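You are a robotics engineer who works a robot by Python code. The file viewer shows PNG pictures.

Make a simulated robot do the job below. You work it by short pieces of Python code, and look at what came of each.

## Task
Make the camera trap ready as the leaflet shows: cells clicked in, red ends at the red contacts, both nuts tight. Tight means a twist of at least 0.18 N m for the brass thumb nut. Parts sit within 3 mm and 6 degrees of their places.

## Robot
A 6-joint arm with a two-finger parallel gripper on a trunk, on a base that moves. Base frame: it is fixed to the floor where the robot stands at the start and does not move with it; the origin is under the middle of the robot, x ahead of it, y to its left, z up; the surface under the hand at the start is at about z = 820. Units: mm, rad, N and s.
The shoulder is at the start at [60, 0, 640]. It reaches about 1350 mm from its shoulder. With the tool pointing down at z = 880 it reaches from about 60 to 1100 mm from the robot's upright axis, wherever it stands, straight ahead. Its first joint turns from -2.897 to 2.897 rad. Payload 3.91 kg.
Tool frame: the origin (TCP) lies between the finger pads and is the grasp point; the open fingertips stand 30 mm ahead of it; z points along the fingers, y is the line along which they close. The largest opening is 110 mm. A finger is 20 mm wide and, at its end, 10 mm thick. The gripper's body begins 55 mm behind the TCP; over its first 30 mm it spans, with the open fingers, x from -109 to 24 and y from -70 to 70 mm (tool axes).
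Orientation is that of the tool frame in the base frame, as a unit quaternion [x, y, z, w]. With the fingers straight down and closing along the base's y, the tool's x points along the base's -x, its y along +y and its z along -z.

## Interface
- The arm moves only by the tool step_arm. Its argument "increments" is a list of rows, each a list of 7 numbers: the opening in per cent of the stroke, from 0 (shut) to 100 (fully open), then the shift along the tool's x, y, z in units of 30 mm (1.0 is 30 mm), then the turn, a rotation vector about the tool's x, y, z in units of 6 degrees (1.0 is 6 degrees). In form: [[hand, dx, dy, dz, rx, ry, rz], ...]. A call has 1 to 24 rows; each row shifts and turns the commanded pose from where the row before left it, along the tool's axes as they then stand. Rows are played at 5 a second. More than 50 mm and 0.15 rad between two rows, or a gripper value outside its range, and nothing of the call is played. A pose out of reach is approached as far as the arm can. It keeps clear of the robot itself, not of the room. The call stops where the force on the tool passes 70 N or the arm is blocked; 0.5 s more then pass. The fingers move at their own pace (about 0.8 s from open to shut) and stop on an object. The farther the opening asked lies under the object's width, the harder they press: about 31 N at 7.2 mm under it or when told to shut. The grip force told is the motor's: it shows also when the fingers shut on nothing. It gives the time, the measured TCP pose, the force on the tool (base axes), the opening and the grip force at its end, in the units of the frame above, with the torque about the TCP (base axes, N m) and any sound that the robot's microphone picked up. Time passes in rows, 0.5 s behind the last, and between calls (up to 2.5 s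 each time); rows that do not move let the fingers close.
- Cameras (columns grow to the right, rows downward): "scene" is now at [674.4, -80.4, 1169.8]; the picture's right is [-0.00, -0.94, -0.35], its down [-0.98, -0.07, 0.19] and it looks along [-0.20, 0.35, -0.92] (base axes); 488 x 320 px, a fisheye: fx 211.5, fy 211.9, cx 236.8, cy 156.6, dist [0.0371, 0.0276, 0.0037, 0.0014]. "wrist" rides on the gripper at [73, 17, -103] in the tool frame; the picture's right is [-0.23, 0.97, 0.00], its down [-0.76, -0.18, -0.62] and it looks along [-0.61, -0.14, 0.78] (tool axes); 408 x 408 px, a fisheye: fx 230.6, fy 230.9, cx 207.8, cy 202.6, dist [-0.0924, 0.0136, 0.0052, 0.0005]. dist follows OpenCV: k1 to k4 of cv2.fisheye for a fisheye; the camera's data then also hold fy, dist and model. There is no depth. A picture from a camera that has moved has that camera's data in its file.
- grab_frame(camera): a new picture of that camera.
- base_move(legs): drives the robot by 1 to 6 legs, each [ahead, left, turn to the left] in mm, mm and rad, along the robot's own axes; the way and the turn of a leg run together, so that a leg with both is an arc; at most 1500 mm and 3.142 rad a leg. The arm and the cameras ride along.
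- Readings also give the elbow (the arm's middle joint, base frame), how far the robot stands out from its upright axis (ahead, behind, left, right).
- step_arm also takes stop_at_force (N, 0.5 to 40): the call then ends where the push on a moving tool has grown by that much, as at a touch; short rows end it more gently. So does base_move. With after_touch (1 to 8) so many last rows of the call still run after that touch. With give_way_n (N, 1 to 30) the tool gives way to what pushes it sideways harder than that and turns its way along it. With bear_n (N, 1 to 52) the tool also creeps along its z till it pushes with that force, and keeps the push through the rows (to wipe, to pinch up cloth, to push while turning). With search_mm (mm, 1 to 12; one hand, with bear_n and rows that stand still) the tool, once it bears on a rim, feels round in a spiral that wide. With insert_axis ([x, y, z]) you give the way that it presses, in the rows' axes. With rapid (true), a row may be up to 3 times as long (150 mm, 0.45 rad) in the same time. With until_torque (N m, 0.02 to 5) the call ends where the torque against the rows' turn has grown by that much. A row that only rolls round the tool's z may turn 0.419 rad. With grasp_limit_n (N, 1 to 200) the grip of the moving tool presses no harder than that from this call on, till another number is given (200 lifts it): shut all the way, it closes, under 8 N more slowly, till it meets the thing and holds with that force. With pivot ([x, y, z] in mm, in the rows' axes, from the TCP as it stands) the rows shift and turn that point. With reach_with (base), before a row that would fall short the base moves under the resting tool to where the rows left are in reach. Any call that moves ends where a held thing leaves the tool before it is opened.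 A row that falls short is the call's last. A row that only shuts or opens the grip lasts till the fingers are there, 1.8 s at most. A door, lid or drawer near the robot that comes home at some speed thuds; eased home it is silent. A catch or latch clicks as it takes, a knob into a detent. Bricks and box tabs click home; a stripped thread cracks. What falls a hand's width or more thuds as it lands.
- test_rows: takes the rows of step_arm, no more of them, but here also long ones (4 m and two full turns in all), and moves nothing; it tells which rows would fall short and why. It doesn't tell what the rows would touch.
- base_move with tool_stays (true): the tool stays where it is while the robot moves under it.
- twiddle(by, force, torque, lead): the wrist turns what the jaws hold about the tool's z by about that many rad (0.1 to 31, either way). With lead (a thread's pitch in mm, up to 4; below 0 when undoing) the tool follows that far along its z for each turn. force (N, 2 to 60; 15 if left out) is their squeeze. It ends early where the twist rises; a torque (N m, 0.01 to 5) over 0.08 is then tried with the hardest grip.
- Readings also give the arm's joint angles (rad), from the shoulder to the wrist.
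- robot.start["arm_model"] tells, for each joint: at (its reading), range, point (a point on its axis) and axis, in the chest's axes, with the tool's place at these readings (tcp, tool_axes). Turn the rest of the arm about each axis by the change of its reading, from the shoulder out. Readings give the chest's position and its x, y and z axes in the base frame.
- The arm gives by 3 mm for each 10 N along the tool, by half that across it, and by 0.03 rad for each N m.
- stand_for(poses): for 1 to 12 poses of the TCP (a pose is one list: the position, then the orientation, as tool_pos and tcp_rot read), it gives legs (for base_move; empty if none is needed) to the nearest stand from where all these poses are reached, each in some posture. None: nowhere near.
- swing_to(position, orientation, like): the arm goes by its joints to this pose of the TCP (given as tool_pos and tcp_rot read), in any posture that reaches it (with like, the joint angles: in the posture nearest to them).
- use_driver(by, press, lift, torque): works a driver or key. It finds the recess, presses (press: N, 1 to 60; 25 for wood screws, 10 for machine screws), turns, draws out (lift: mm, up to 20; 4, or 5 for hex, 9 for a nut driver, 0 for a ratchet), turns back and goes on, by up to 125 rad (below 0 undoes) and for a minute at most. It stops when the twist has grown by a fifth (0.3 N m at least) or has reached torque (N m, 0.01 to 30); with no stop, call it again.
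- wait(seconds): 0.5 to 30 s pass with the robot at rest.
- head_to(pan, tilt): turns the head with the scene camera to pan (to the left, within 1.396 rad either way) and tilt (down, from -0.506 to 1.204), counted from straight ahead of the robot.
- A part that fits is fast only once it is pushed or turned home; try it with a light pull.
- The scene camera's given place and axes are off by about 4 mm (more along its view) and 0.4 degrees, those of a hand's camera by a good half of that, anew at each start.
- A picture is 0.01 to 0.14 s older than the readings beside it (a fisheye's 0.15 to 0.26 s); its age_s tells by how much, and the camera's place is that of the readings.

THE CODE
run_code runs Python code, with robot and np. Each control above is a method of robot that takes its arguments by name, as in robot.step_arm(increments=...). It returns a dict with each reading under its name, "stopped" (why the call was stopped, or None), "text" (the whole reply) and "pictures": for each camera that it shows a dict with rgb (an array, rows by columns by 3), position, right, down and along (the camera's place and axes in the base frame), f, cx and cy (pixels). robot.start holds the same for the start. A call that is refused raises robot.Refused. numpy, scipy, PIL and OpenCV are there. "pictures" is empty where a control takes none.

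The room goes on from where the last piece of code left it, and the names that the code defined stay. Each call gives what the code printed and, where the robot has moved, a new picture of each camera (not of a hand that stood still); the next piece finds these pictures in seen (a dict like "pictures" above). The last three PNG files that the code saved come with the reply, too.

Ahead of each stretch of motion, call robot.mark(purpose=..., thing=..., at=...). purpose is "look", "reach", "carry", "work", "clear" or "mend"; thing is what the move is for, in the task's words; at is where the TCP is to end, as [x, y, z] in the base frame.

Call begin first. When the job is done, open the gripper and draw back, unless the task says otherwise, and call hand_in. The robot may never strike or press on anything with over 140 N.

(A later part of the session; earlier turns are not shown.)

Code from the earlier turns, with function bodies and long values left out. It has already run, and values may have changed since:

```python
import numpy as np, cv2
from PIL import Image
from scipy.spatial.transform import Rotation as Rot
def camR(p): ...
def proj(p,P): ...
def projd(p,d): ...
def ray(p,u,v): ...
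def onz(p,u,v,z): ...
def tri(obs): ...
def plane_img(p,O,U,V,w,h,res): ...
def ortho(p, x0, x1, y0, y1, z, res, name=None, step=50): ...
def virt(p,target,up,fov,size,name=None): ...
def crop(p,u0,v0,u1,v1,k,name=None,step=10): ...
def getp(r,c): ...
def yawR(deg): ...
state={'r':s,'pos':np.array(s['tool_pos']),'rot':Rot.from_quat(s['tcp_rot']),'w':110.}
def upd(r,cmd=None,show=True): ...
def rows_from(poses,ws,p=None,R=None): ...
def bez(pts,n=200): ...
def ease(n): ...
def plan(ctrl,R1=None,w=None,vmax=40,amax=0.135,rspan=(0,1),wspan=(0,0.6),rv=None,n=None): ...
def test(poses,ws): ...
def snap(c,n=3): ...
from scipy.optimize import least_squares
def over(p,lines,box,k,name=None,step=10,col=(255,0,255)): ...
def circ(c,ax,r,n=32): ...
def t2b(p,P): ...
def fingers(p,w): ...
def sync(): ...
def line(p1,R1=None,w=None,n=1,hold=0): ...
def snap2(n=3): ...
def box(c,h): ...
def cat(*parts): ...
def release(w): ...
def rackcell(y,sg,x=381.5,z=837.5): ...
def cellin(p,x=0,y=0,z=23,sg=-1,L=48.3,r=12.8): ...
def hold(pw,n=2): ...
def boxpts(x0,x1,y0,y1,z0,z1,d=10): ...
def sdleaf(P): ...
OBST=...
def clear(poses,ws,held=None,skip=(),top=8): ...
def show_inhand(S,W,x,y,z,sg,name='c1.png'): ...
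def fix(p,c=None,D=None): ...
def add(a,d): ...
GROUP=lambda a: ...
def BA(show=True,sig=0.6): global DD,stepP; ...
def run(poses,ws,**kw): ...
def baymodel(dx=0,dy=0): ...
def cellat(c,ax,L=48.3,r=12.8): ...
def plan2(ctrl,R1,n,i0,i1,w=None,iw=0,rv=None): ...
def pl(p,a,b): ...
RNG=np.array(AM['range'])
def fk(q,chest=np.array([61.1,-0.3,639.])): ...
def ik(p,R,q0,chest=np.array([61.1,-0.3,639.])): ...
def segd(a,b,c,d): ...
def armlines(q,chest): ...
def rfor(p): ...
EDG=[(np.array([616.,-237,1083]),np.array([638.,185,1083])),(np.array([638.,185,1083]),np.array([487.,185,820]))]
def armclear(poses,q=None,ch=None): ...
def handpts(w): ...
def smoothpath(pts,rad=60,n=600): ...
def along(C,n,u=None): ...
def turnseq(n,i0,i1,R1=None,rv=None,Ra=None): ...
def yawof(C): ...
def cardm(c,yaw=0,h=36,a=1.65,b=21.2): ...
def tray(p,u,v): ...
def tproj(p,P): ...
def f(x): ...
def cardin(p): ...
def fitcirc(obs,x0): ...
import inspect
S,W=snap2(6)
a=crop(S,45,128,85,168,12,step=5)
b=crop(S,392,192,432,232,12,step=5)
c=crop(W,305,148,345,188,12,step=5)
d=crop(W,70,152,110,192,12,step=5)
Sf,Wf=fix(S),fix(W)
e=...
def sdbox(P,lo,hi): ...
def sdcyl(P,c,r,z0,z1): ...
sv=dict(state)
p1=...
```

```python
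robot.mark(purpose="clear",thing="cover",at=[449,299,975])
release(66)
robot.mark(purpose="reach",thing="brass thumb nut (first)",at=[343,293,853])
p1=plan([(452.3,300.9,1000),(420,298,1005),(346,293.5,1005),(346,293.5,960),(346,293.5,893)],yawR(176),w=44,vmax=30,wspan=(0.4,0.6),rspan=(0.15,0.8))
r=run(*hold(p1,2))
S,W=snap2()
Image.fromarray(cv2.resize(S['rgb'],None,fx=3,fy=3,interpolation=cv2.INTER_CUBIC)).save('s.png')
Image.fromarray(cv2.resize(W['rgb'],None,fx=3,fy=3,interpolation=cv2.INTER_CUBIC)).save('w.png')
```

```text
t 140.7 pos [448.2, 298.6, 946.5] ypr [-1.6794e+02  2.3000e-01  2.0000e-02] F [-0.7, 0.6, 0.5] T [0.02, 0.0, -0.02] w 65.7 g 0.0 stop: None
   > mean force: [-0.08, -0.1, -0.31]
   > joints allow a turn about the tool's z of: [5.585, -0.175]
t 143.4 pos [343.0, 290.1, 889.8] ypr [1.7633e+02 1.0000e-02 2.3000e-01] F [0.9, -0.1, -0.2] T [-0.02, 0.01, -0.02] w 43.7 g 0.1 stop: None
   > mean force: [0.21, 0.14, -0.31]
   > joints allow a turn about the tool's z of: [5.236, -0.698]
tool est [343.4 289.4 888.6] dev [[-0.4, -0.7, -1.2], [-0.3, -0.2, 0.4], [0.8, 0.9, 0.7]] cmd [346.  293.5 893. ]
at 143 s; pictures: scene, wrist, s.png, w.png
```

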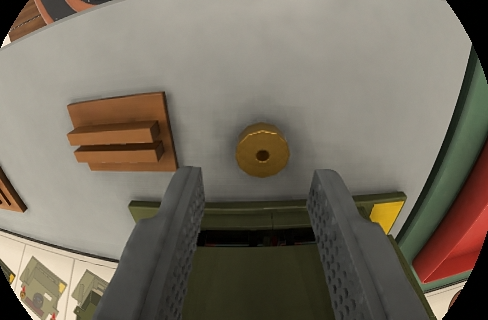

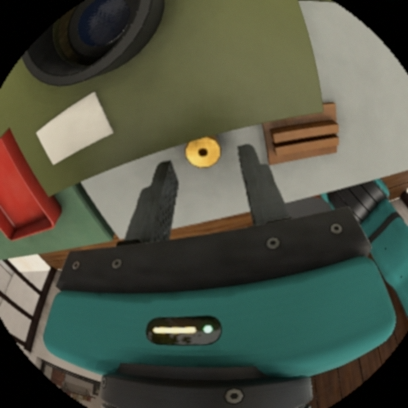

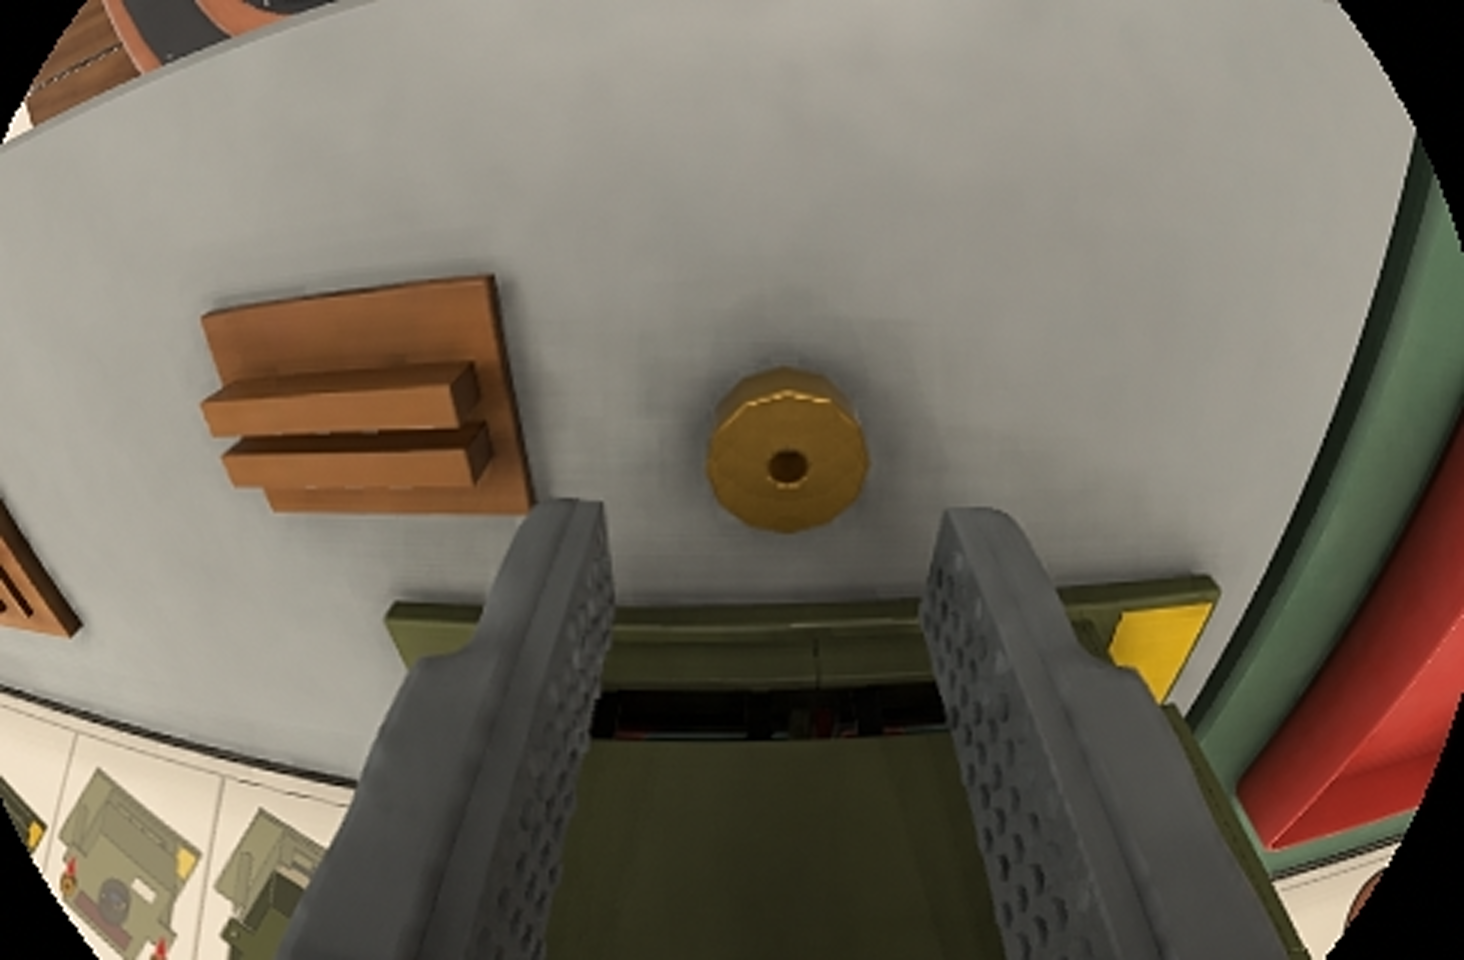

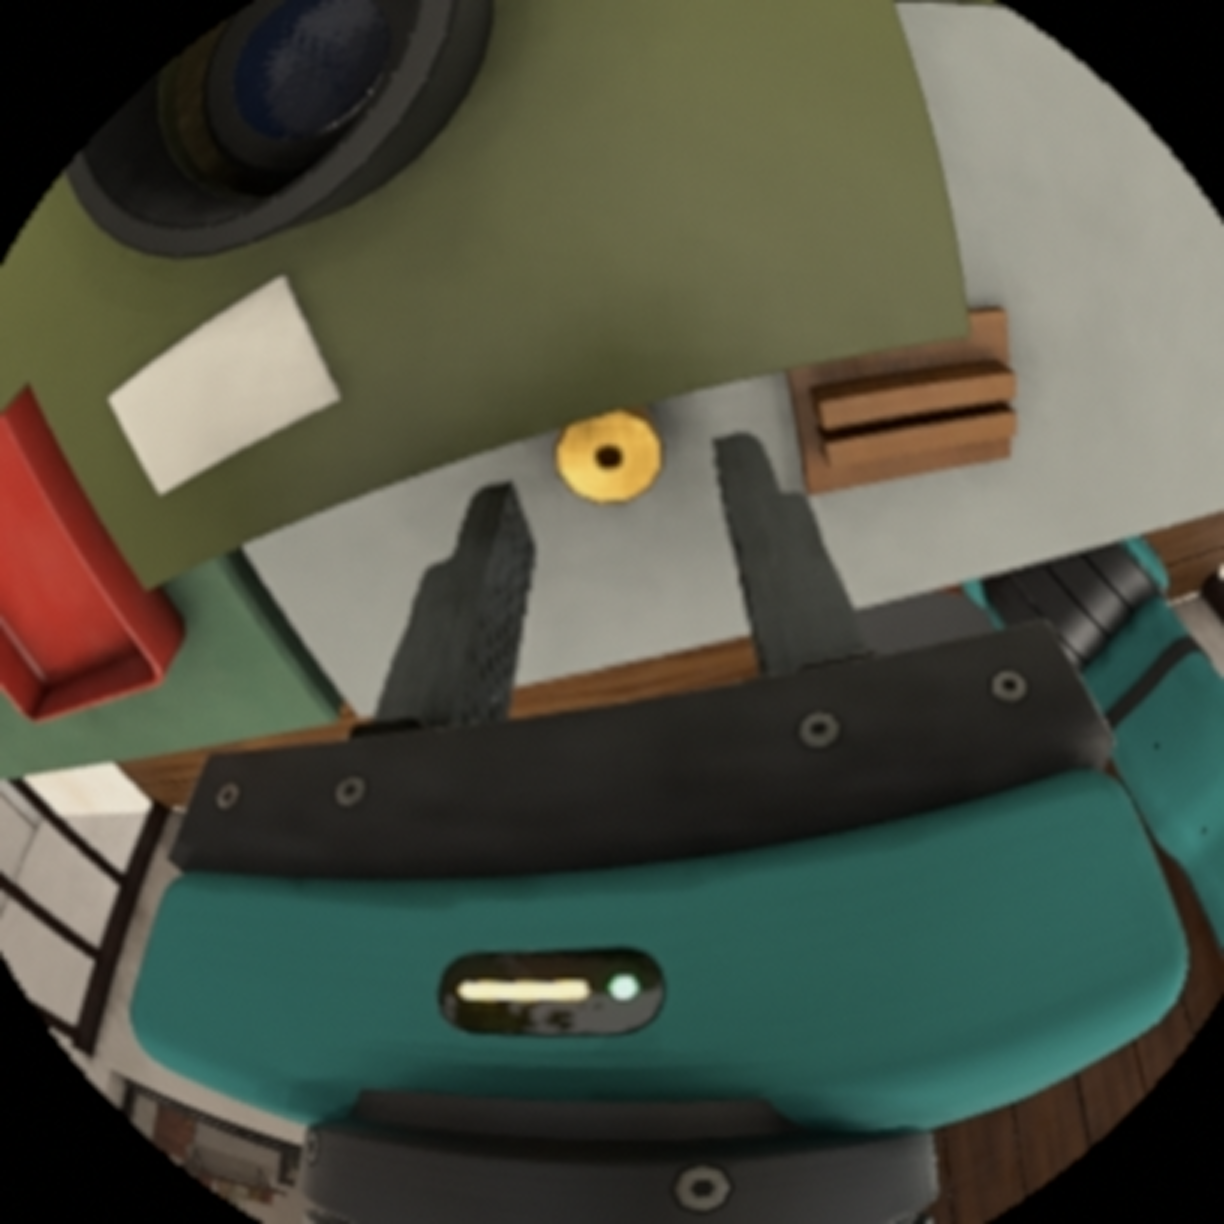

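```python
S,W=snap2(6); Sf,Wf=fix(S),fix(W)
a=crop(S,228,116,298,186,10,step=5); b=crop(W,180,128,226.7,174.7,15,step=5)[:700,:700]
Image.fromarray(np.hstack([a,b])).save('z.png')
X,e=tri([(Sf,262.2,155.3),(Wf,202.7,152.0)]); print(X.round(1),e)
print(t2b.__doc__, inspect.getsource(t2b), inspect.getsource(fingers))
```

```text
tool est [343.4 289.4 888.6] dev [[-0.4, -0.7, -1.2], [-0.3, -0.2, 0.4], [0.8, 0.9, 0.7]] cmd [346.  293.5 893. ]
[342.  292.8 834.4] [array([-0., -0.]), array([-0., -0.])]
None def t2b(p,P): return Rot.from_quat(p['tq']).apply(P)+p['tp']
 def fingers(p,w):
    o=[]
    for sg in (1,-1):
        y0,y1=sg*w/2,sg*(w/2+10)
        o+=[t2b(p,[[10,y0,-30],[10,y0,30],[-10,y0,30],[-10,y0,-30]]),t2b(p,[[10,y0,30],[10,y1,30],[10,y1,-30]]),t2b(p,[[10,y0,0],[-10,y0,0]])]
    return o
at 143 s; pictures: z.png
```

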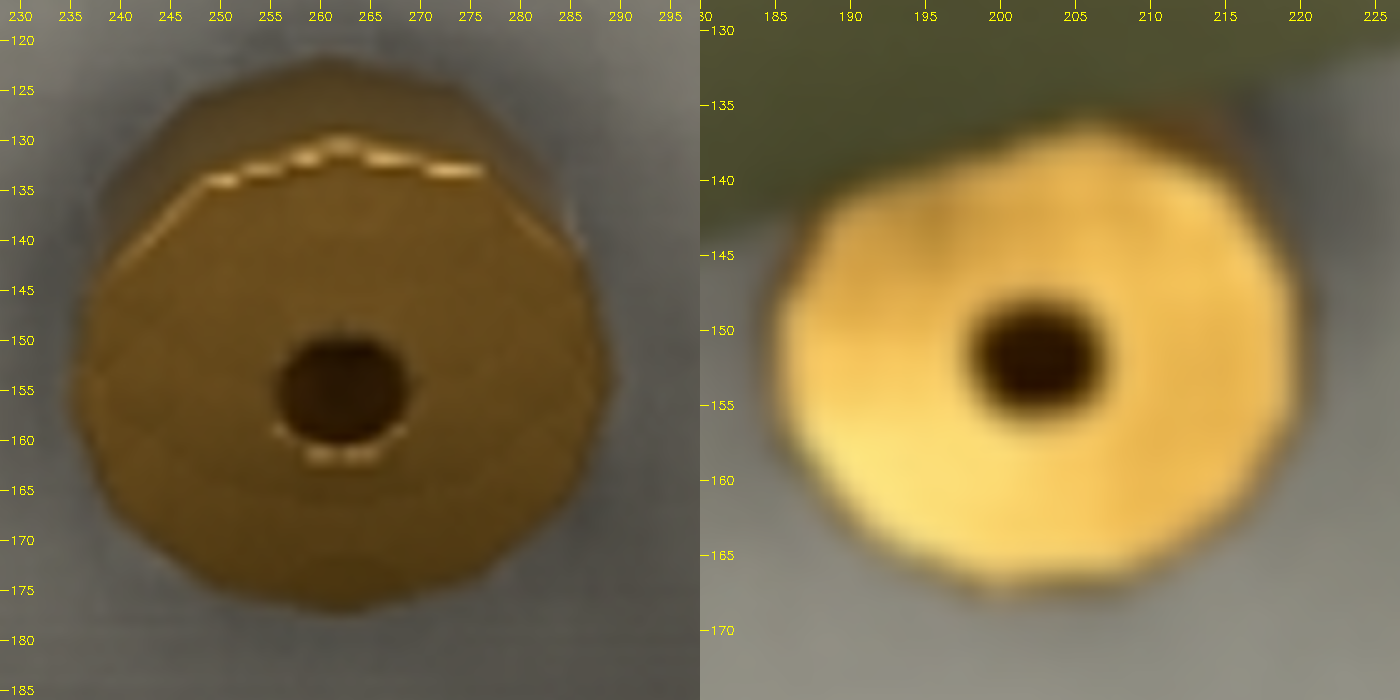

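```python
for uv in [(235,156),(289.6,154),(262,130),(262,177.6),(255.3,155.3),(269,155.3)]: print(onz(Sf,*uv,834.4).round(1))
for z in (820,821,822,823): print(z,onz(Sf,261.3,121.8,z).round(1))
tp=S['tp']; d=np.array([342.0,292.8,853.5])-tp; print(d, state['pos']+d)
```

```text
[341.9 279.3 834.4]
[341.7 306.5 834.4]
[328.3 292.8 834.4]
[355.7 292.7 834.4]
[341.9 289.4 834.4]
[342.1 296.2 834.4]
820 [329.9 293.2 820. ]
821 [329.6 293.2 821. ]
822 [329.2 293.1 822. ]
823 [328.8 293.1 823. ]
[ -1.37631066   3.40413478 -35.13898058] [344.62368934 296.90413478 857.86101942]
at 143 s; pictures: none, as the robot has not moved
```

```python
goal=state['pos']+d+np.array([0,0,0.3])
pl=plan([goal+[0,0,22],goal+[0,0,10],goal],yawR(176),w=40,n=5,wspan=(0.0,0.6))
r=run(*hold(pl,2),stop_at_force=5)
S,W=snap2(4); Sf,Wf=fix(S),fix(W)
im=over(S,[circ((342,292.8,834.4),(0,0,1),3.4),circ((342,292.8,834.4),(0,0,1),13.6),[t2b(S,[0,0,S['tp'][2]-834.4])]],(170,110,350,270),6,'z.png')
```

```text
t 145.4 pos [343.3, 295.6, 855.5] ypr [ 1.7633e+02 -1.1000e-01  2.3000e-01] F [0.3, 0.1, 0.2] T [-0.01, -0.04, 0.02] w 39.7 g 0.1 stop: None
   > mean force: [-0.06, 0.0, -0.27]
   > joints allow a turn about the tool's z of: [5.236, -0.698]
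tool est [343.2 295.3 855.1] dev [[0.1, -0.3, -0.4], [-0.3, -0.6, 1.1], [0.2, 0.9, -0.7]] cmd [344.6 296.9 858.2]
at 145 s; pictures: scene, wrist, z.png
```

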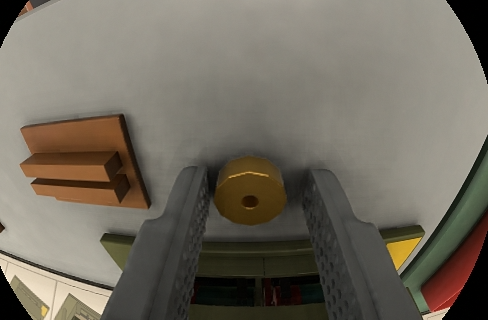

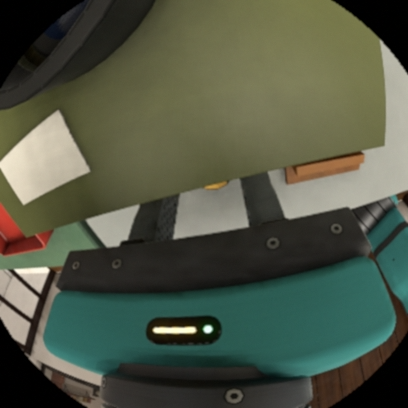

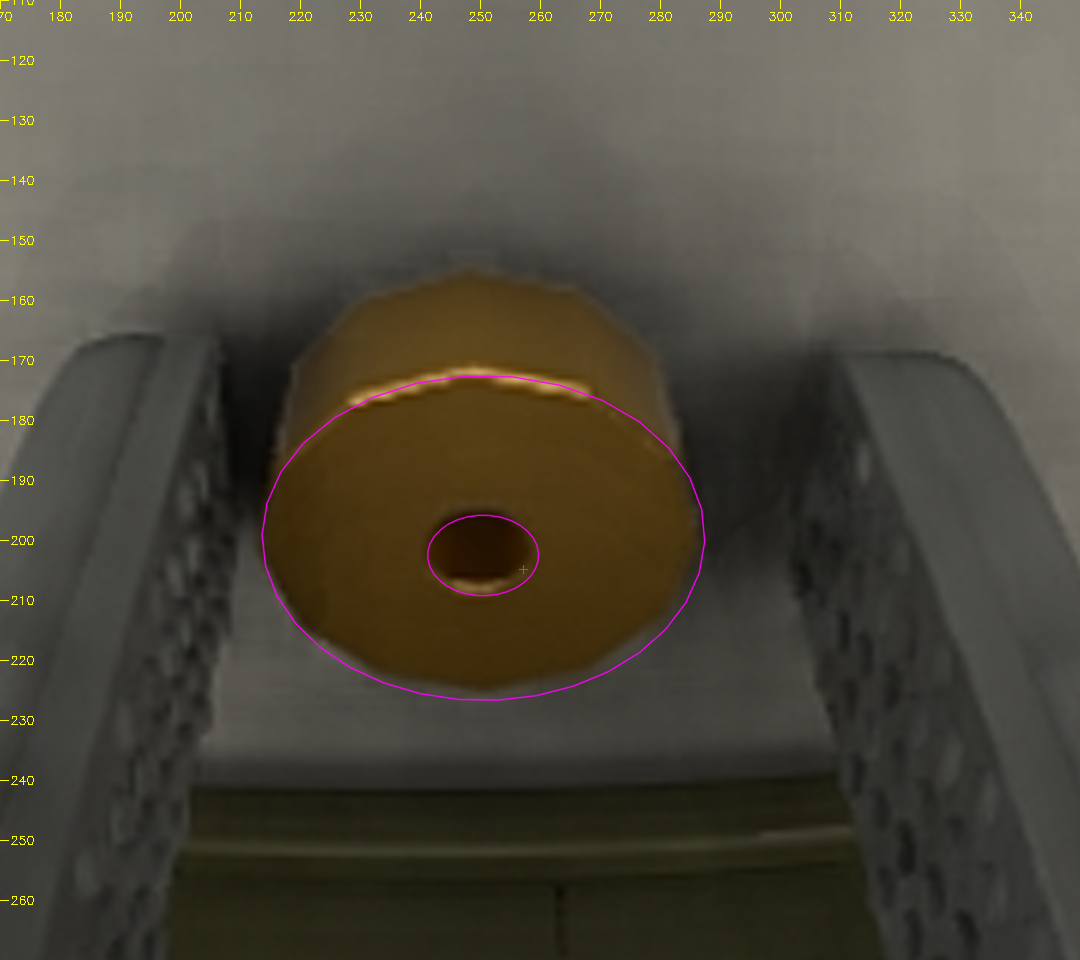

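```python
g=state['pos']+np.array([-1.2,-2.2,-1.2])
ps=[(g,state['rot'])]*3
r=run(ps,[36,0,0])
S,W=snap2(4); Sf,Wf=fix(S),fix(W)
im=over(S,[circ((342,292.8,834.4),(0,0,1),3.4),circ((342,292.8,834.4),(0,0,1),13.6),[t2b(S,[0,0,S['tp'][2]-834.4])]],(170,110,350,270),6,'z.png')
```

```text
t 146.3 pos [342.4, 293.8, 853.5] ypr [ 1.7633e+02 -1.1000e-01  2.3000e-01] F [0.7, 0.8, 1.0] T [-0.01, 0.06, 0.01] w 26.3 g 30.4 stop: None
   > mean force: [0.31, 0.35, 0.52]
   > joints allow a turn about the tool's z of: [5.236, -0.698]
tool est [341.9 293.  853.7] dev [[0.4, -0.8, 0.2], [-0.5, -0.4, -0.3], [0.0, 1.3, 0.1]] cmd [343.4 294.7 857. ]
at 146 s; pictures: scene, wrist, z.png
```

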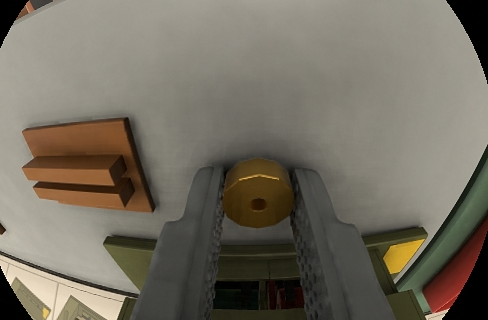

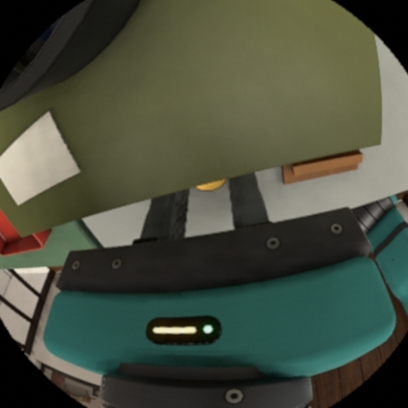

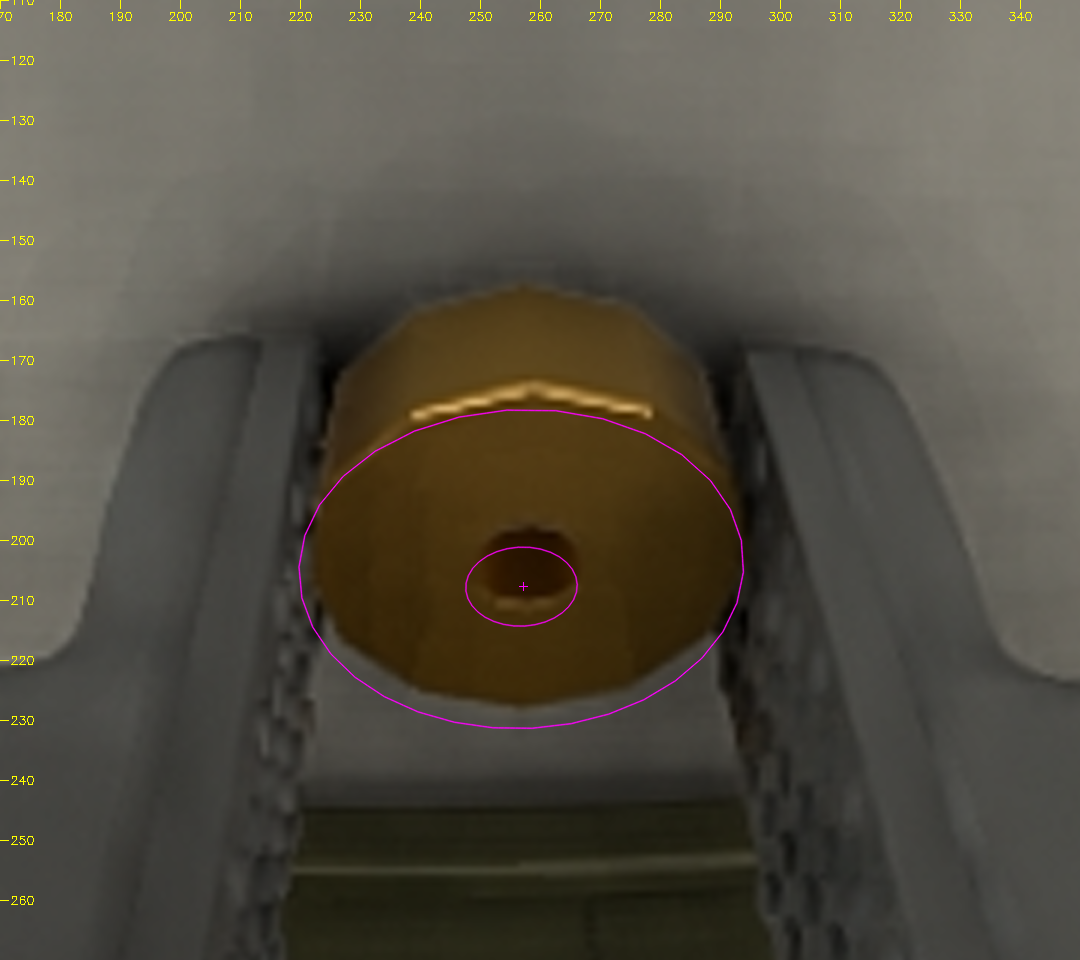

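```python
nutpts=np.array([[14*np.cos(a),14*np.sin(a),z] for a in np.linspace(0,6.28,13) for z in (19,34)])
p0=state['pos'].copy()
pl=plan([p0+[0,0,70],p0+[-4,0,150],(390,255,1010),(451.5,211.5,1010),(451.5,211.5,995)],yawR(170),vmax=32,rspan=(0.4,1))
print(np.array([p for p,R in pl[0]]).round())
clear(pl[0],[27]*len(pl[0]),held=nutpts); armclear(pl[0])
robot.mark(purpose="carry",thing="brass thumb nut (first)",at=[449,210.5,958])
r=run(*hold(pl,2))
S,W=snap2(6); Sf,Wf=fix(S),fix(W)
a=crop(S,205,110,315,240,7,step=10); b=crop(W,170,120,247,211,10,step=10)
Image.fromarray(np.hstack([a,b])).save('z.png')
```

```text
[[ 343.  295.  867.]
 [ 343.  294.  888.]
 [ 345.  293.  918.]
 [ 350.  288.  948.]
 [ 362.  278.  975.]
 [ 382.  263.  994.]
 [ 405.  245. 1003.]
 [ 429.  227. 1005.]
 [ 446.  216. 1001.]
 [ 452.  212.  995.]]
clearance: held/table 6@0, body/cover 8@0, wcam/hood 9@0, fing/table 10@0, held/cover 18@4, fing/cover 21@3, wcam/cover 28@0, wcam/tabs 28@0
arm axis to leaflet [226, 235, 247, 254, 253, 241, 220, 196, 178, 170] upper arm x max 34 joint margin 0.36 q [-0.49 -0.25  0.    1.95  0.    1.44 -2.47]
t 148.8 pos [449.7, 212.8, 989.5] ypr [1.7002e+02 2.4000e-01 9.0000e-02] F [0.6, -0.6, -0.2] T [-0.01, 0.0, 0.02] w 26.3 g 30.8 stop: None
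   > mean force: [0.55, -0.51, -0.97]
   > joints allow a turn about the tool's z of: [5.411, -0.524]
tool est [449.6 212.5 988.7] dev [[0.1, -0.3, -0.8], [0.0, -0.1, 0.5], [-0.1, 0.4, 0.3]] cmd [451.5 211.5 995. ]
at 149 s; pictures: scene, wrist, z.png
```

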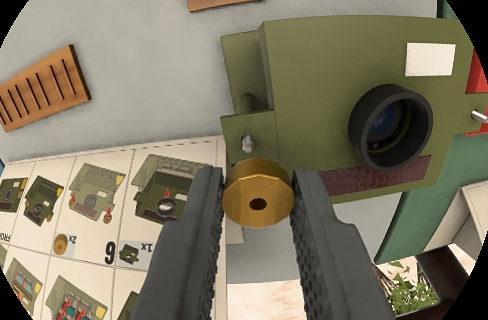

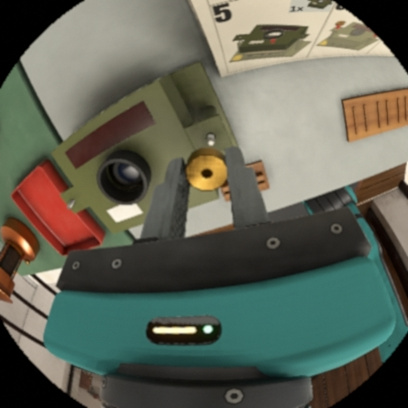

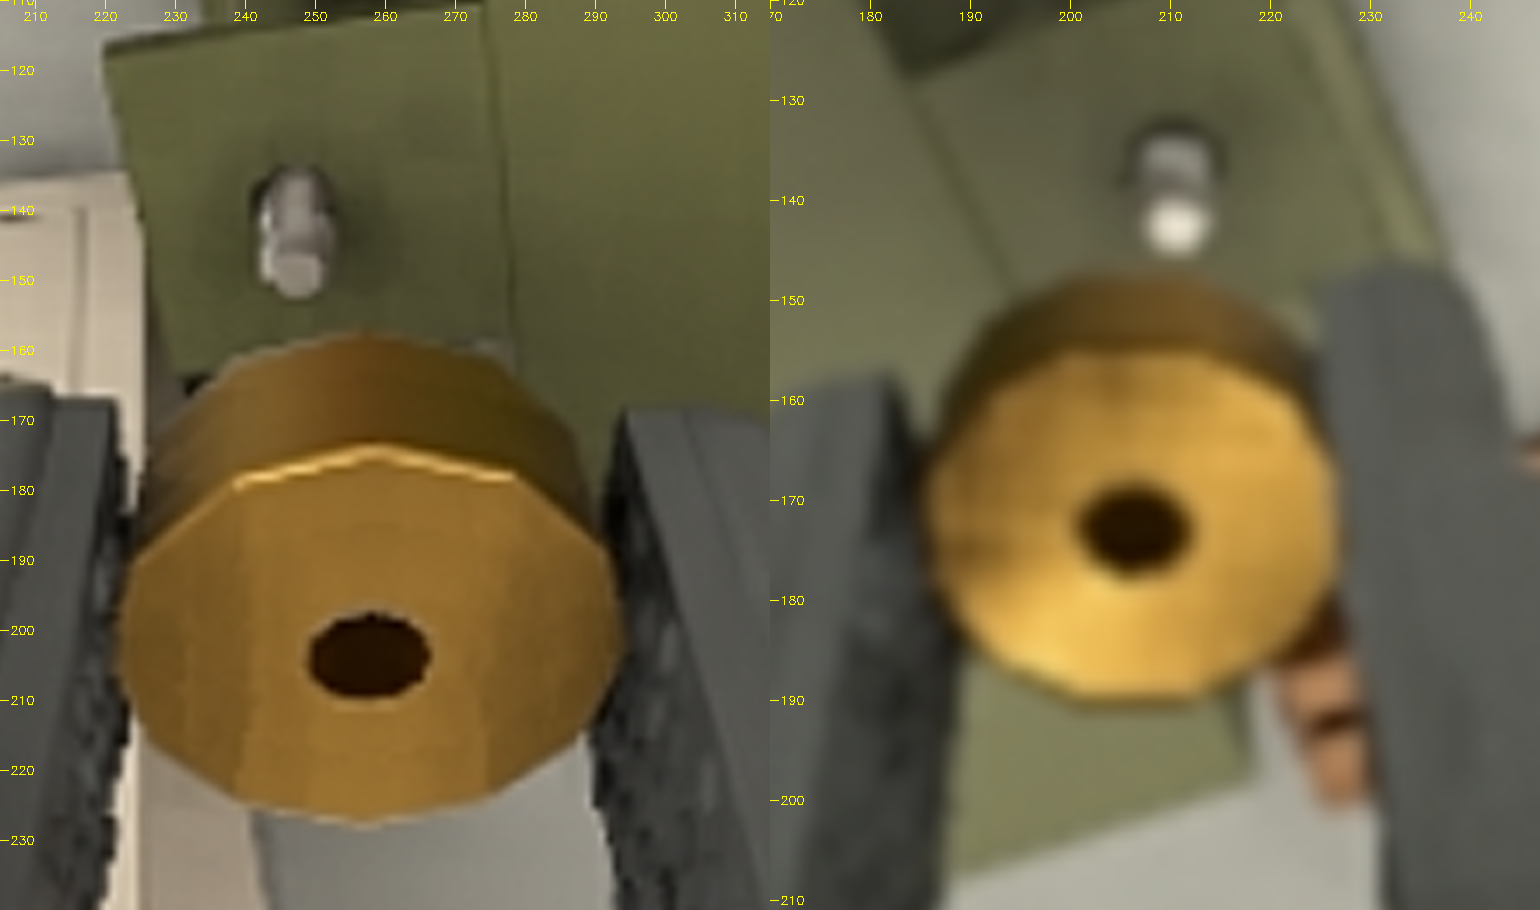

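```python
N,e=tri([(Sf,257.7,203.7),(Wf,206.5,172.8)]); print('nut top',N.round(1),e, Rot.from_quat(S['tq']).inv().apply(N-S['tp']).round(1))
T,e=tri([(Sf,247.3,149.2),(Wf,210.7,142.6)]); print('stud',T.round(1),e)
print(onz(Sf,247.3,149.2,925).round(1),onz(Wf,210.7,142.6,925).round(1))
for z in (N[2]-9,N[2]-10,N[2]-11,N[2]-12): print(round(z-N[2]),np.linalg.norm((onz(Sf,257,157.5,z)-N)[:2]).round(1))
print(np.linalg.norm((onz(Sf,258.5,174,N[2])-N)[:2]).round(1),np.linalg.norm((onz(Sf,257,227.5,N[2])-N)[:2]).round(1))
```

```text
nut top [449.  212.9 968. ] [array([-0.7, -0.1]), array([-0.4,  0.1])] [-0.8 -0.3 20.6]
stud [449.8 209.  924.9] [array([0.2, 0. ]), array([ 0.1, -0. ])]
[449.7 208.9 925. ] [449.9 209.  925. ]
-9 14.3
-10 13.7
-11 13.1
-12 12.5
13.5 13.7
at 149 s; pictures: none, as the robot has not moved
```

```python
nutT=Rot.from_quat(S['tq']).inv().apply(N-S['tp']); T1=T.copy(); Sh,Wh=S,W
g=state['pos']+np.array([0.8,-3.9,-25.5])
pl=plan([g+[0,0,14],g+[0,0,6],g],n=4)
r=run(*hold(pl,2),stop_at_force=4)
S,W=snap2(6); Sf,Wf=fix(S),fix(W)
print('nut at',t2b(S,nutT).round(1),'stud',T1.round(1))
Image.fromarray(cv2.resize(S['rgb'],None,fx=3,fy=3,interpolation=cv2.INTER_CUBIC)).save('s.png')
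Image.fromarray(cv2.resize(W['rgb'],None,fx=3,fy=3,interpolation=cv2.INTER_CUBIC)).save('w.png')
```

```text
t 150.4 pos [450.2, 208.3, 965.7] ypr [1.7002e+02 2.4000e-01 9.0000e-02] F [0.9, 0.1, -0.2] T [-0.01, 0.0, 0.0] w 26.3 g 30.8 stop: None
   > mean force: [0.07, 0.31, -0.07]
   > joints allow a turn about the tool's z of: [5.411, -0.524]
tool est [450.6 207.4 965.7] dev [[-0.6, -0.8, -0.0], [-0.5, -0.0, 0.3], [1.1, 0.8, -0.3]] cmd [452.3 207.6 969.5]
nut at [450.  207.8 945. ] stud [449.8 209.  924.9]
at 150 s; pictures: scene, wrist, s.png, w.png
```

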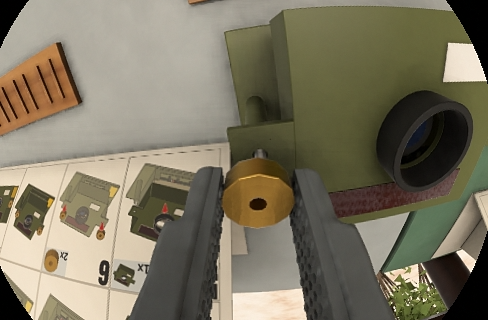

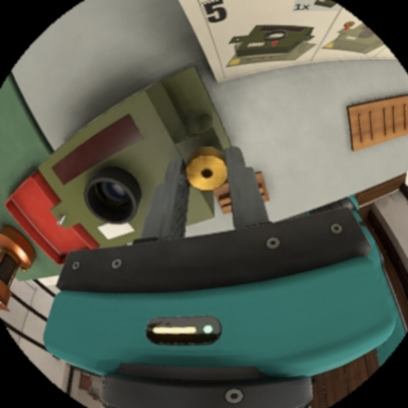

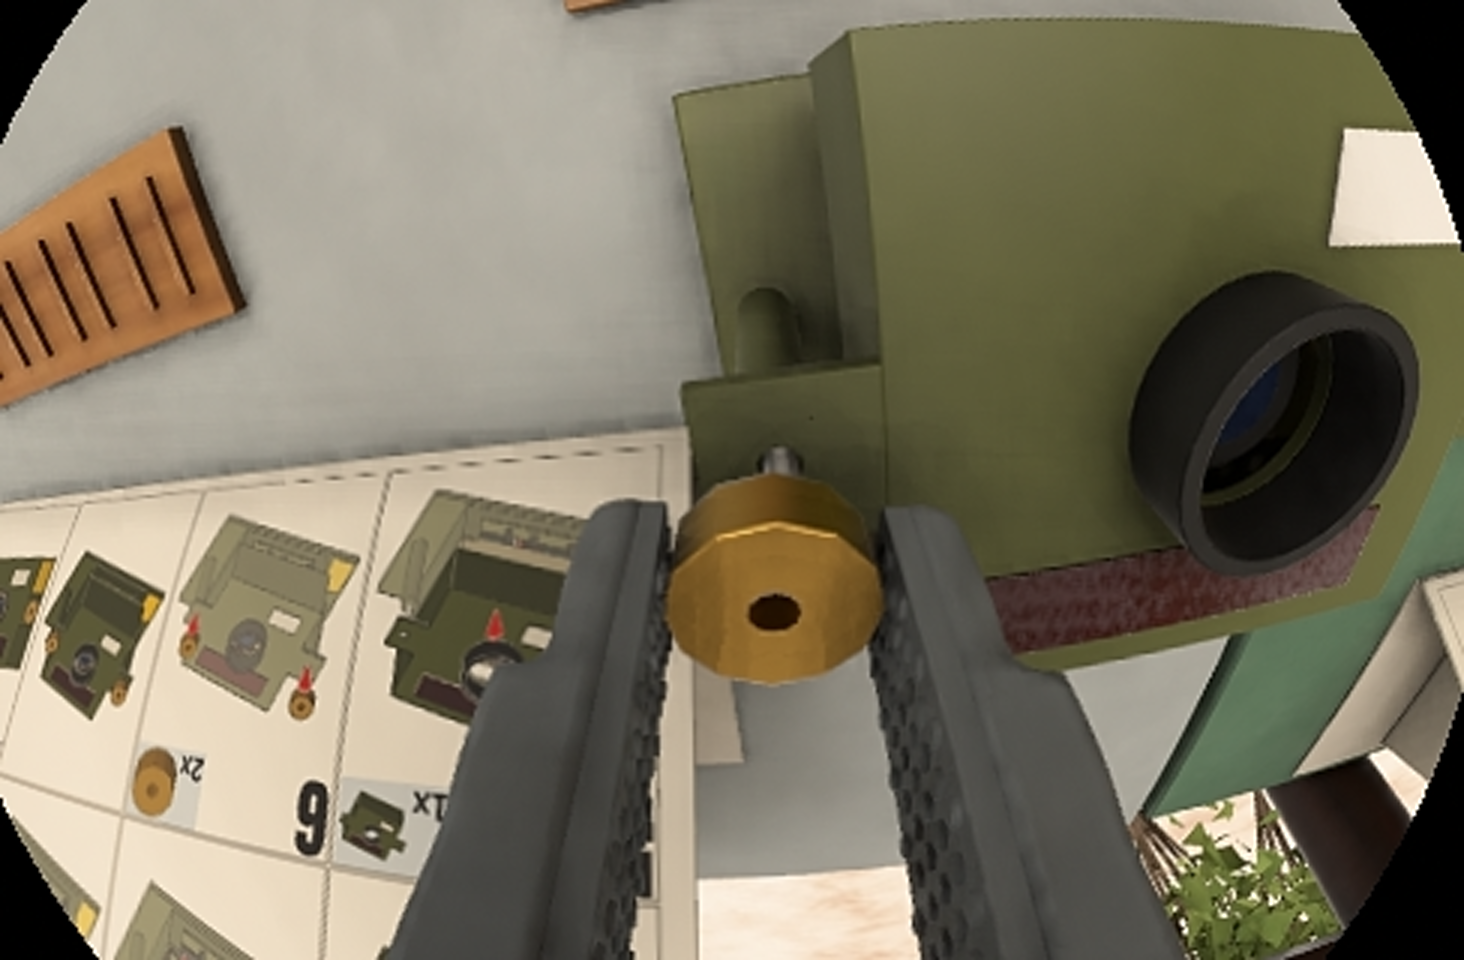

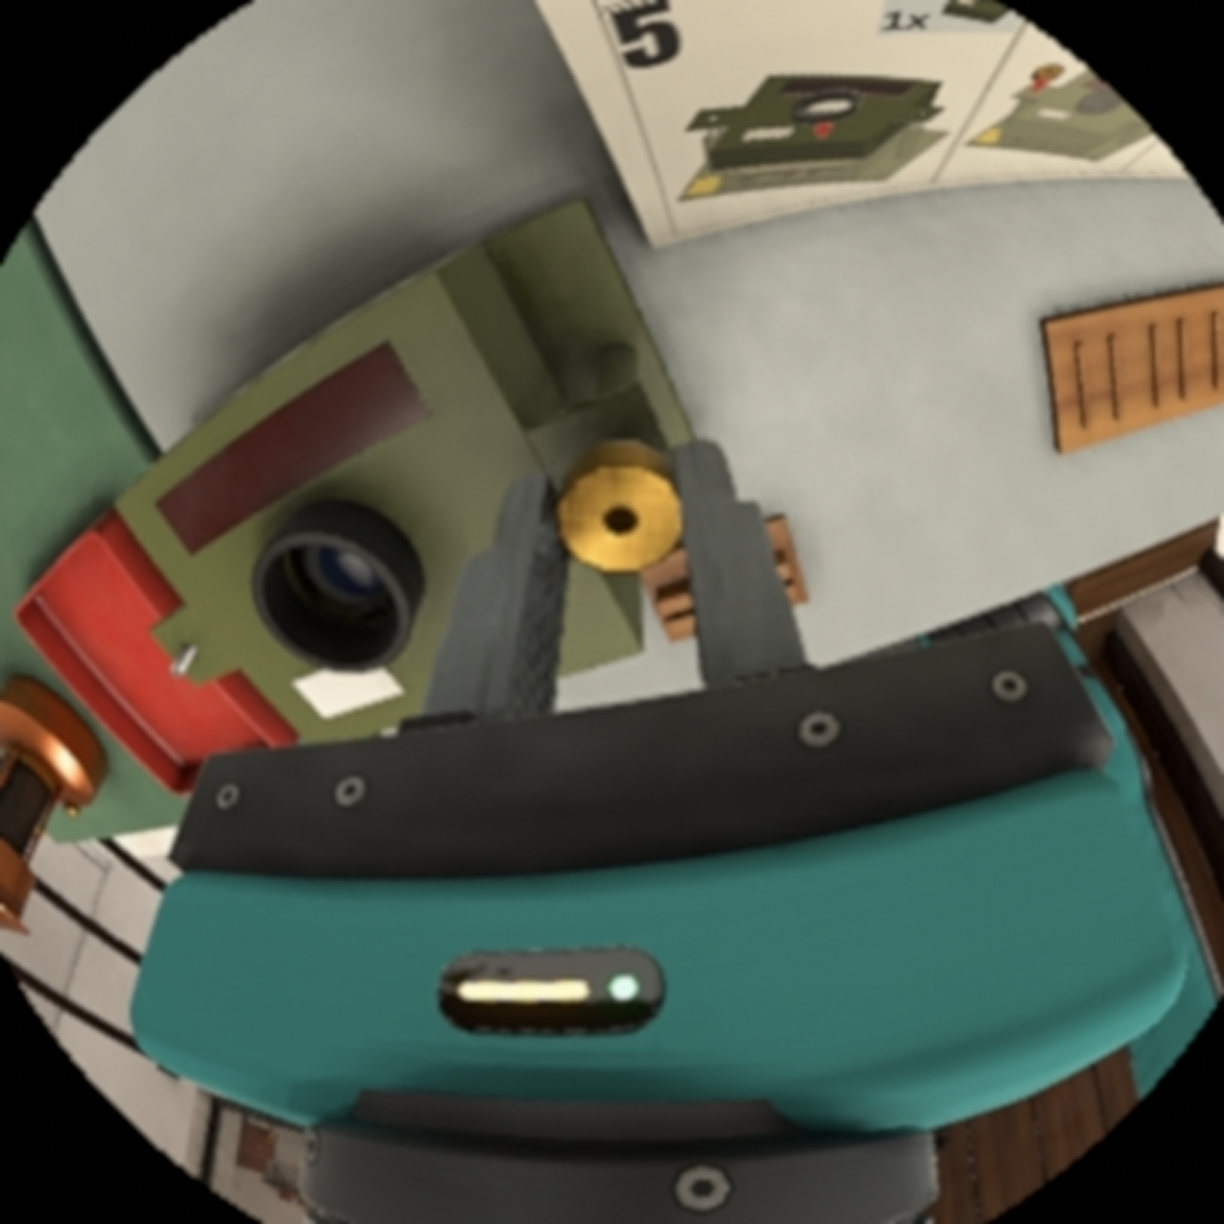

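```python
a=crop(Sh,210,10,460,170,4,step=20); b=crop(S,215,0,465,160,4,step=20)
Image.fromarray(np.vstack([a,b])).save('z.png')
a=crop(Sh,215,100,285,170,10,step=5); b=crop(S,222,110,302,180,10,step=5)
Image.fromarray(np.hstack([a,b])).save('z2.png')
```

```text
at 150 s; pictures: z.png, z2.png
```

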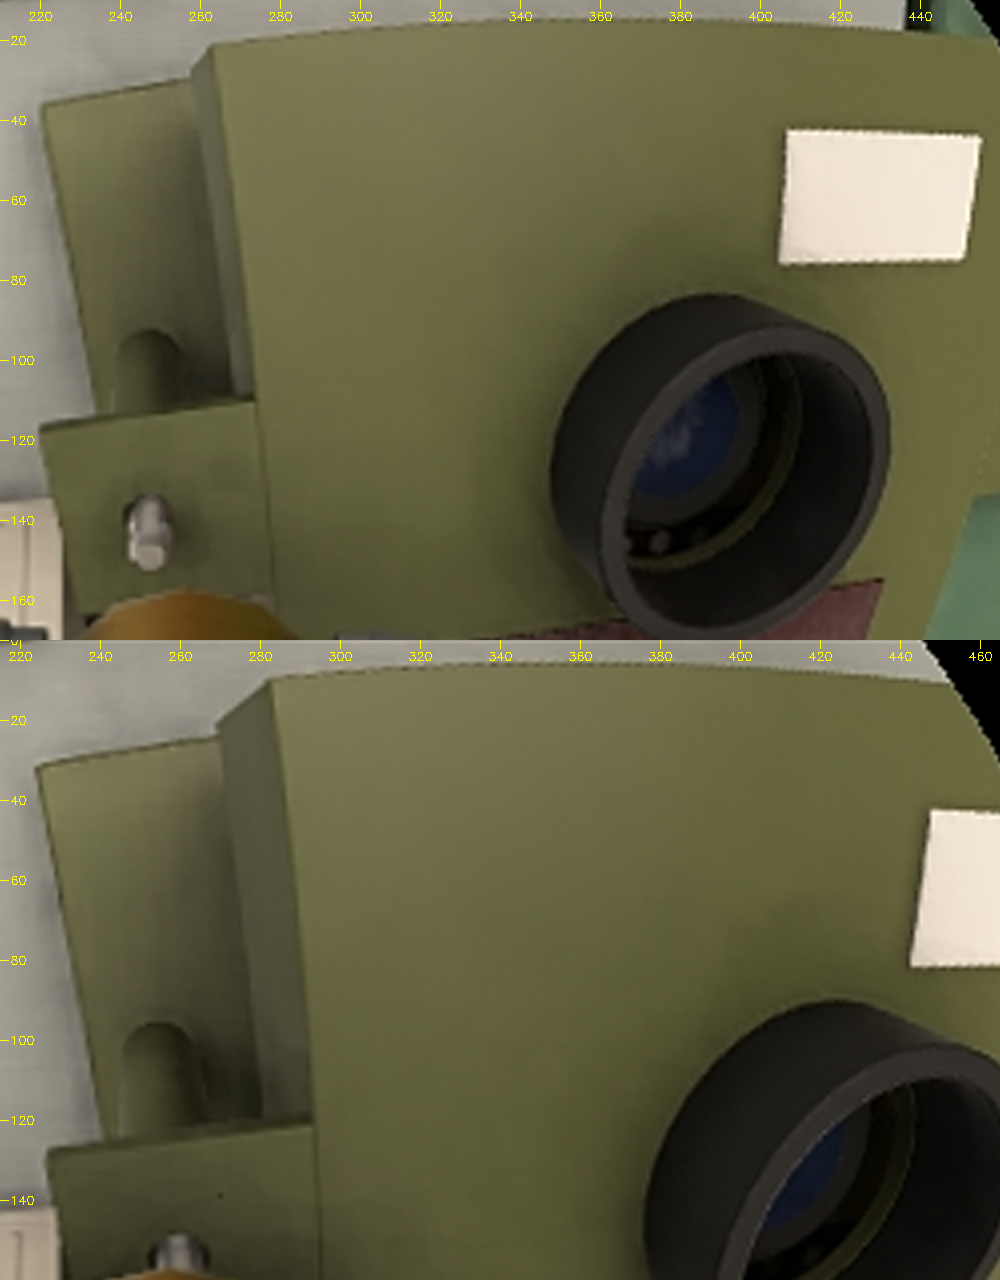

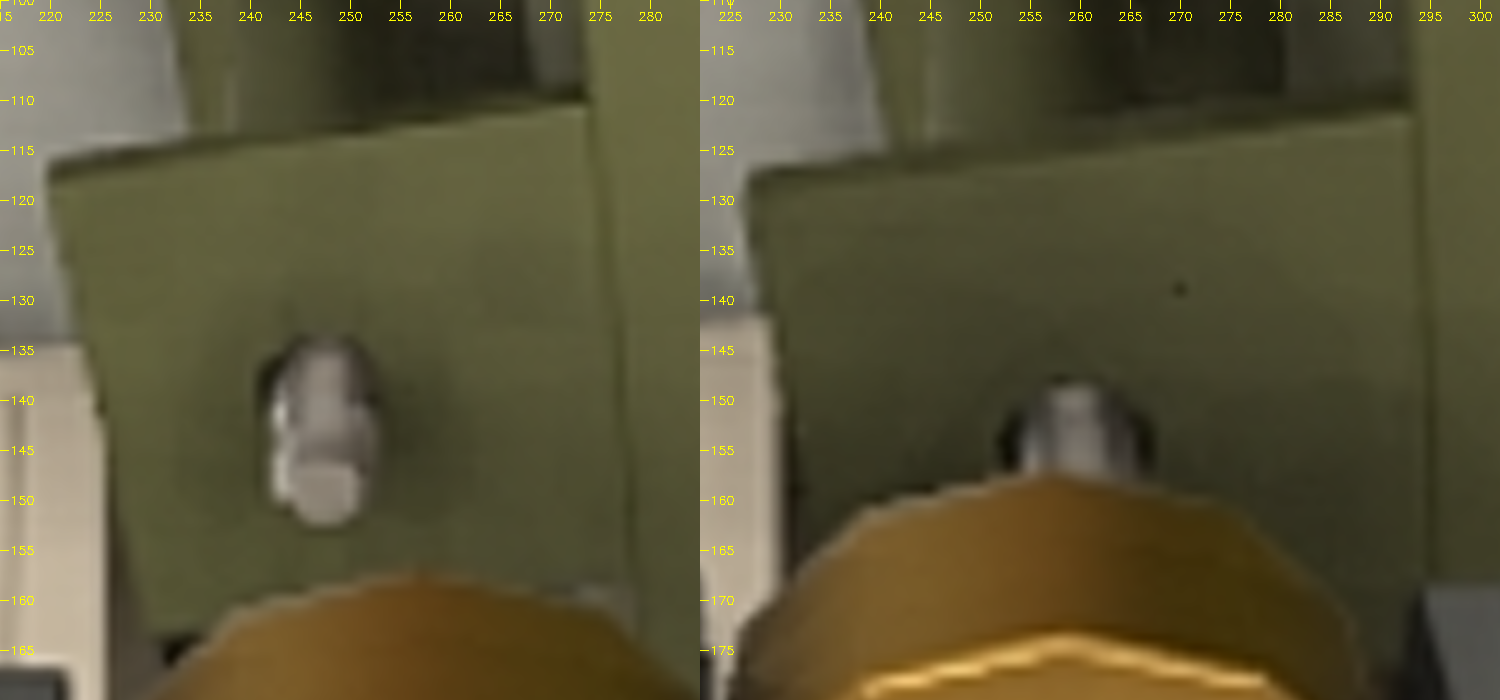

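```python
Shf=fix(Sh)
pairs=[((219.8,117.8),(226.6,129.6)),((273.7,110.6),(293.0,121.3)),((263.4,21.2),(283.2,9.8)),((406.6,42.2),(447.6,42.3)),((404.6,75.7),(442.4,81.4)),((246.8,133.6),(259.6,148.3))]
Pw=np.array([onz(Shf,*a,912) for a,b in pairs]); print(Pw.round(1))
def solveshift(pf,Pw,uv):
    f=lambda d:(proj(pf,Pw-d)-np.array(uv)).ravel()
    s=least_squares(f,np.zeros(3)); return s.x,s.fun
dS,res=solveshift(Sf,Pw,[b for a,b in pairs]); print(dS.round(2),res.round(1))
nn=t2b(S,nutT)+dS; print('nut',nn.round(2),'stud',T1.round(2))
```

```text
[[434.3 195.3 912. ]
 [434.6 226.  912. ]
 [386.7 226.7 912. ]
 [400.9 307.6 912. ]
 [420.4 308.  912. ]
 [446.5 209.  912. ]]
[ 0.94 -1.48 -0.49] [ 0.   0.   0.1  0.1  0.4 -0.4 -0.3 -0.1 -0.2  0.1 -0.3  0.3]
nut [450.93 206.28 944.53] stud [449.79 208.96 924.86]
at 150 s; pictures: none, as the robot has not moved
```

```python
print('stud foot',onz(Sf,259.6,155,912).round(1),'nut',t2b(S,nutT).round(1))
print('before: foot',onz(Shf,246.9,138.5,912).round(1),'tip',onz(Shf,247.3,149.2,925).round(1))
a=crop(Wh,20,55,240,250,4,step=20); b=crop(W,20,55,240,250,4,step=20)
Image.fromarray(np.hstack([a,b])).save('z.png')
print(Sh['tq'],S['tq'])
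```

```text
stud foot [449.4 210.2 912. ] nut [450.  207.8 945. ]
before: foot [449.7 208.6 912. ] tip [449.7 208.9 925. ]
[ 0.996 -0.087  0.002  0.001] [ 0.996 -0.087  0.002  0.001]
at 150 s; pictures: z.png
```

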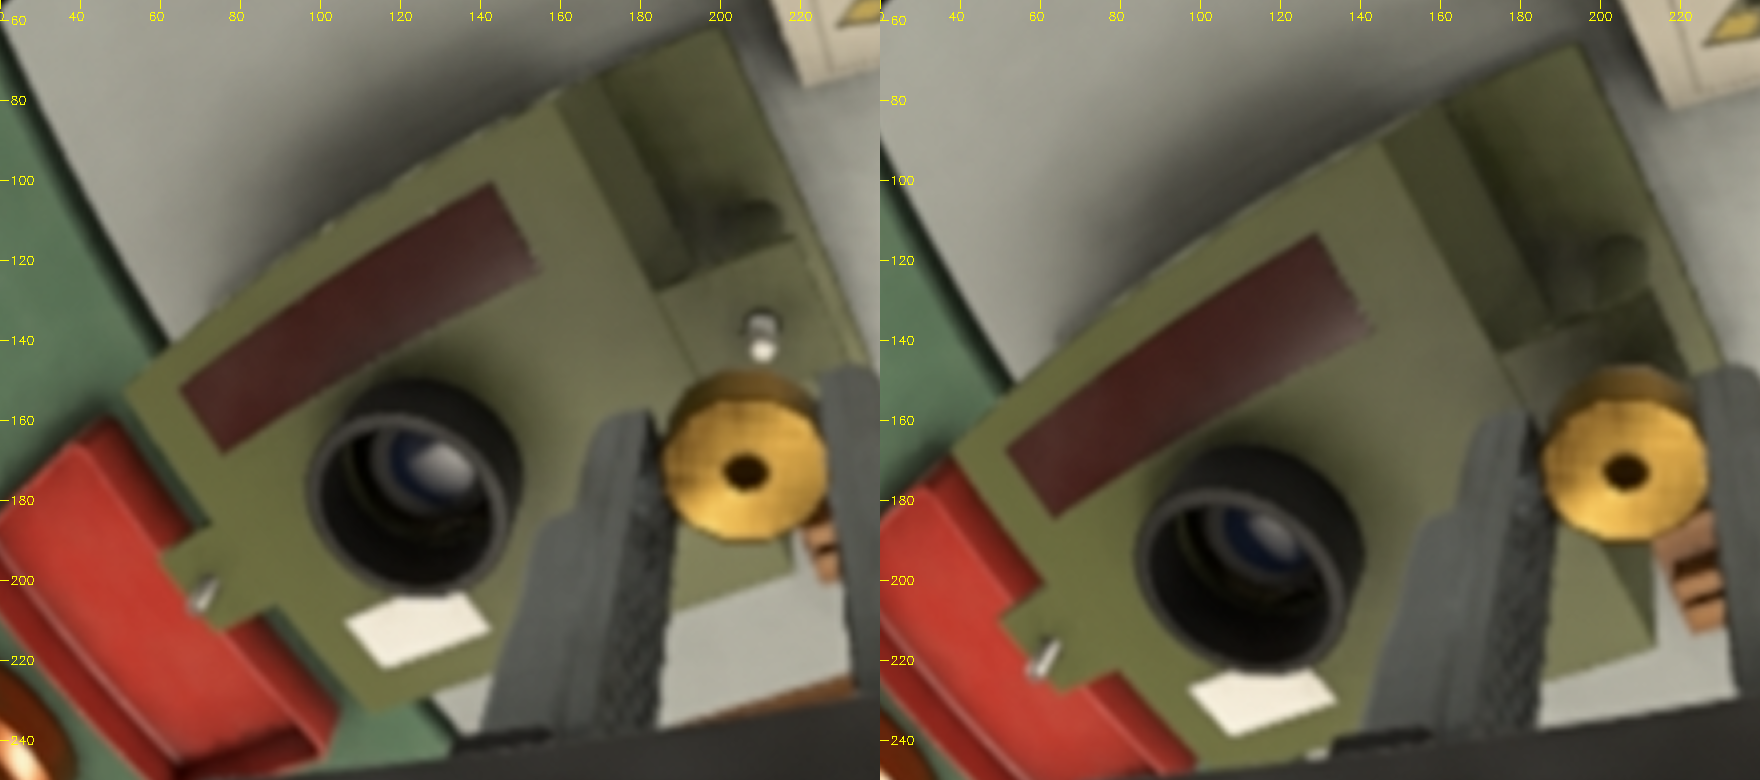

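```python
Whf=fix(Wh)
def px(x,y,off=0): return (20+(x-off)/4,55+y/4)
pw=[(px(493,181),px(1317,232,880)),(px(178,390),px(1004,451,880)),(px(222,456),px(1055,520,880)),(px(657,290),px(1503,352,880)),(px(344,621),px(1188,690,880)),(px(386,669),px(1233,737,880)),(px(491,629),px(1338,701,880))]
Pw2=np.array([onz(Whf,*a,912) for a,b in pw]); print(Pw2.round(1))
dW,res=solveshift(Wf,Pw2,[b for a,b in pw]); print(dW.round(2),res.round(1))
f=lambda d:np.r_[(proj(Sf,Pw-d)-np.array([b for a,b in pairs])).ravel(),(proj(Wf,Pw2-d)-np.array([b for a,b in pw])).ravel()]
dj=least_squares(f,np.zeros(3)).x; print(dj.round(2)); print('need',(T1-(t2b(S,nutT)+dj)).round(2))
```

```text
[[504.  245.9 912. ]
 [503.  349.4 912. ]
 [480.4 349.3 912. ]
 [466.3 225.9 912. ]
 [419.7 349.5 912. ]
 [399.5 348.6 912. ]
 [400.2 308.7 912. ]]
[ 0.89 -0.14 -0.52] [ 0.5 -0.   0.2  0.2 -0.5  0.2 -0.3 -0.1 -0.1 -0.3  0.  -0.1  0.1  0.1]
[ 0.94 -1.31 -0.26]
need [ -1.14   2.5  -19.9 ]
at 150 s; pictures: none, as the robot has not moved
```

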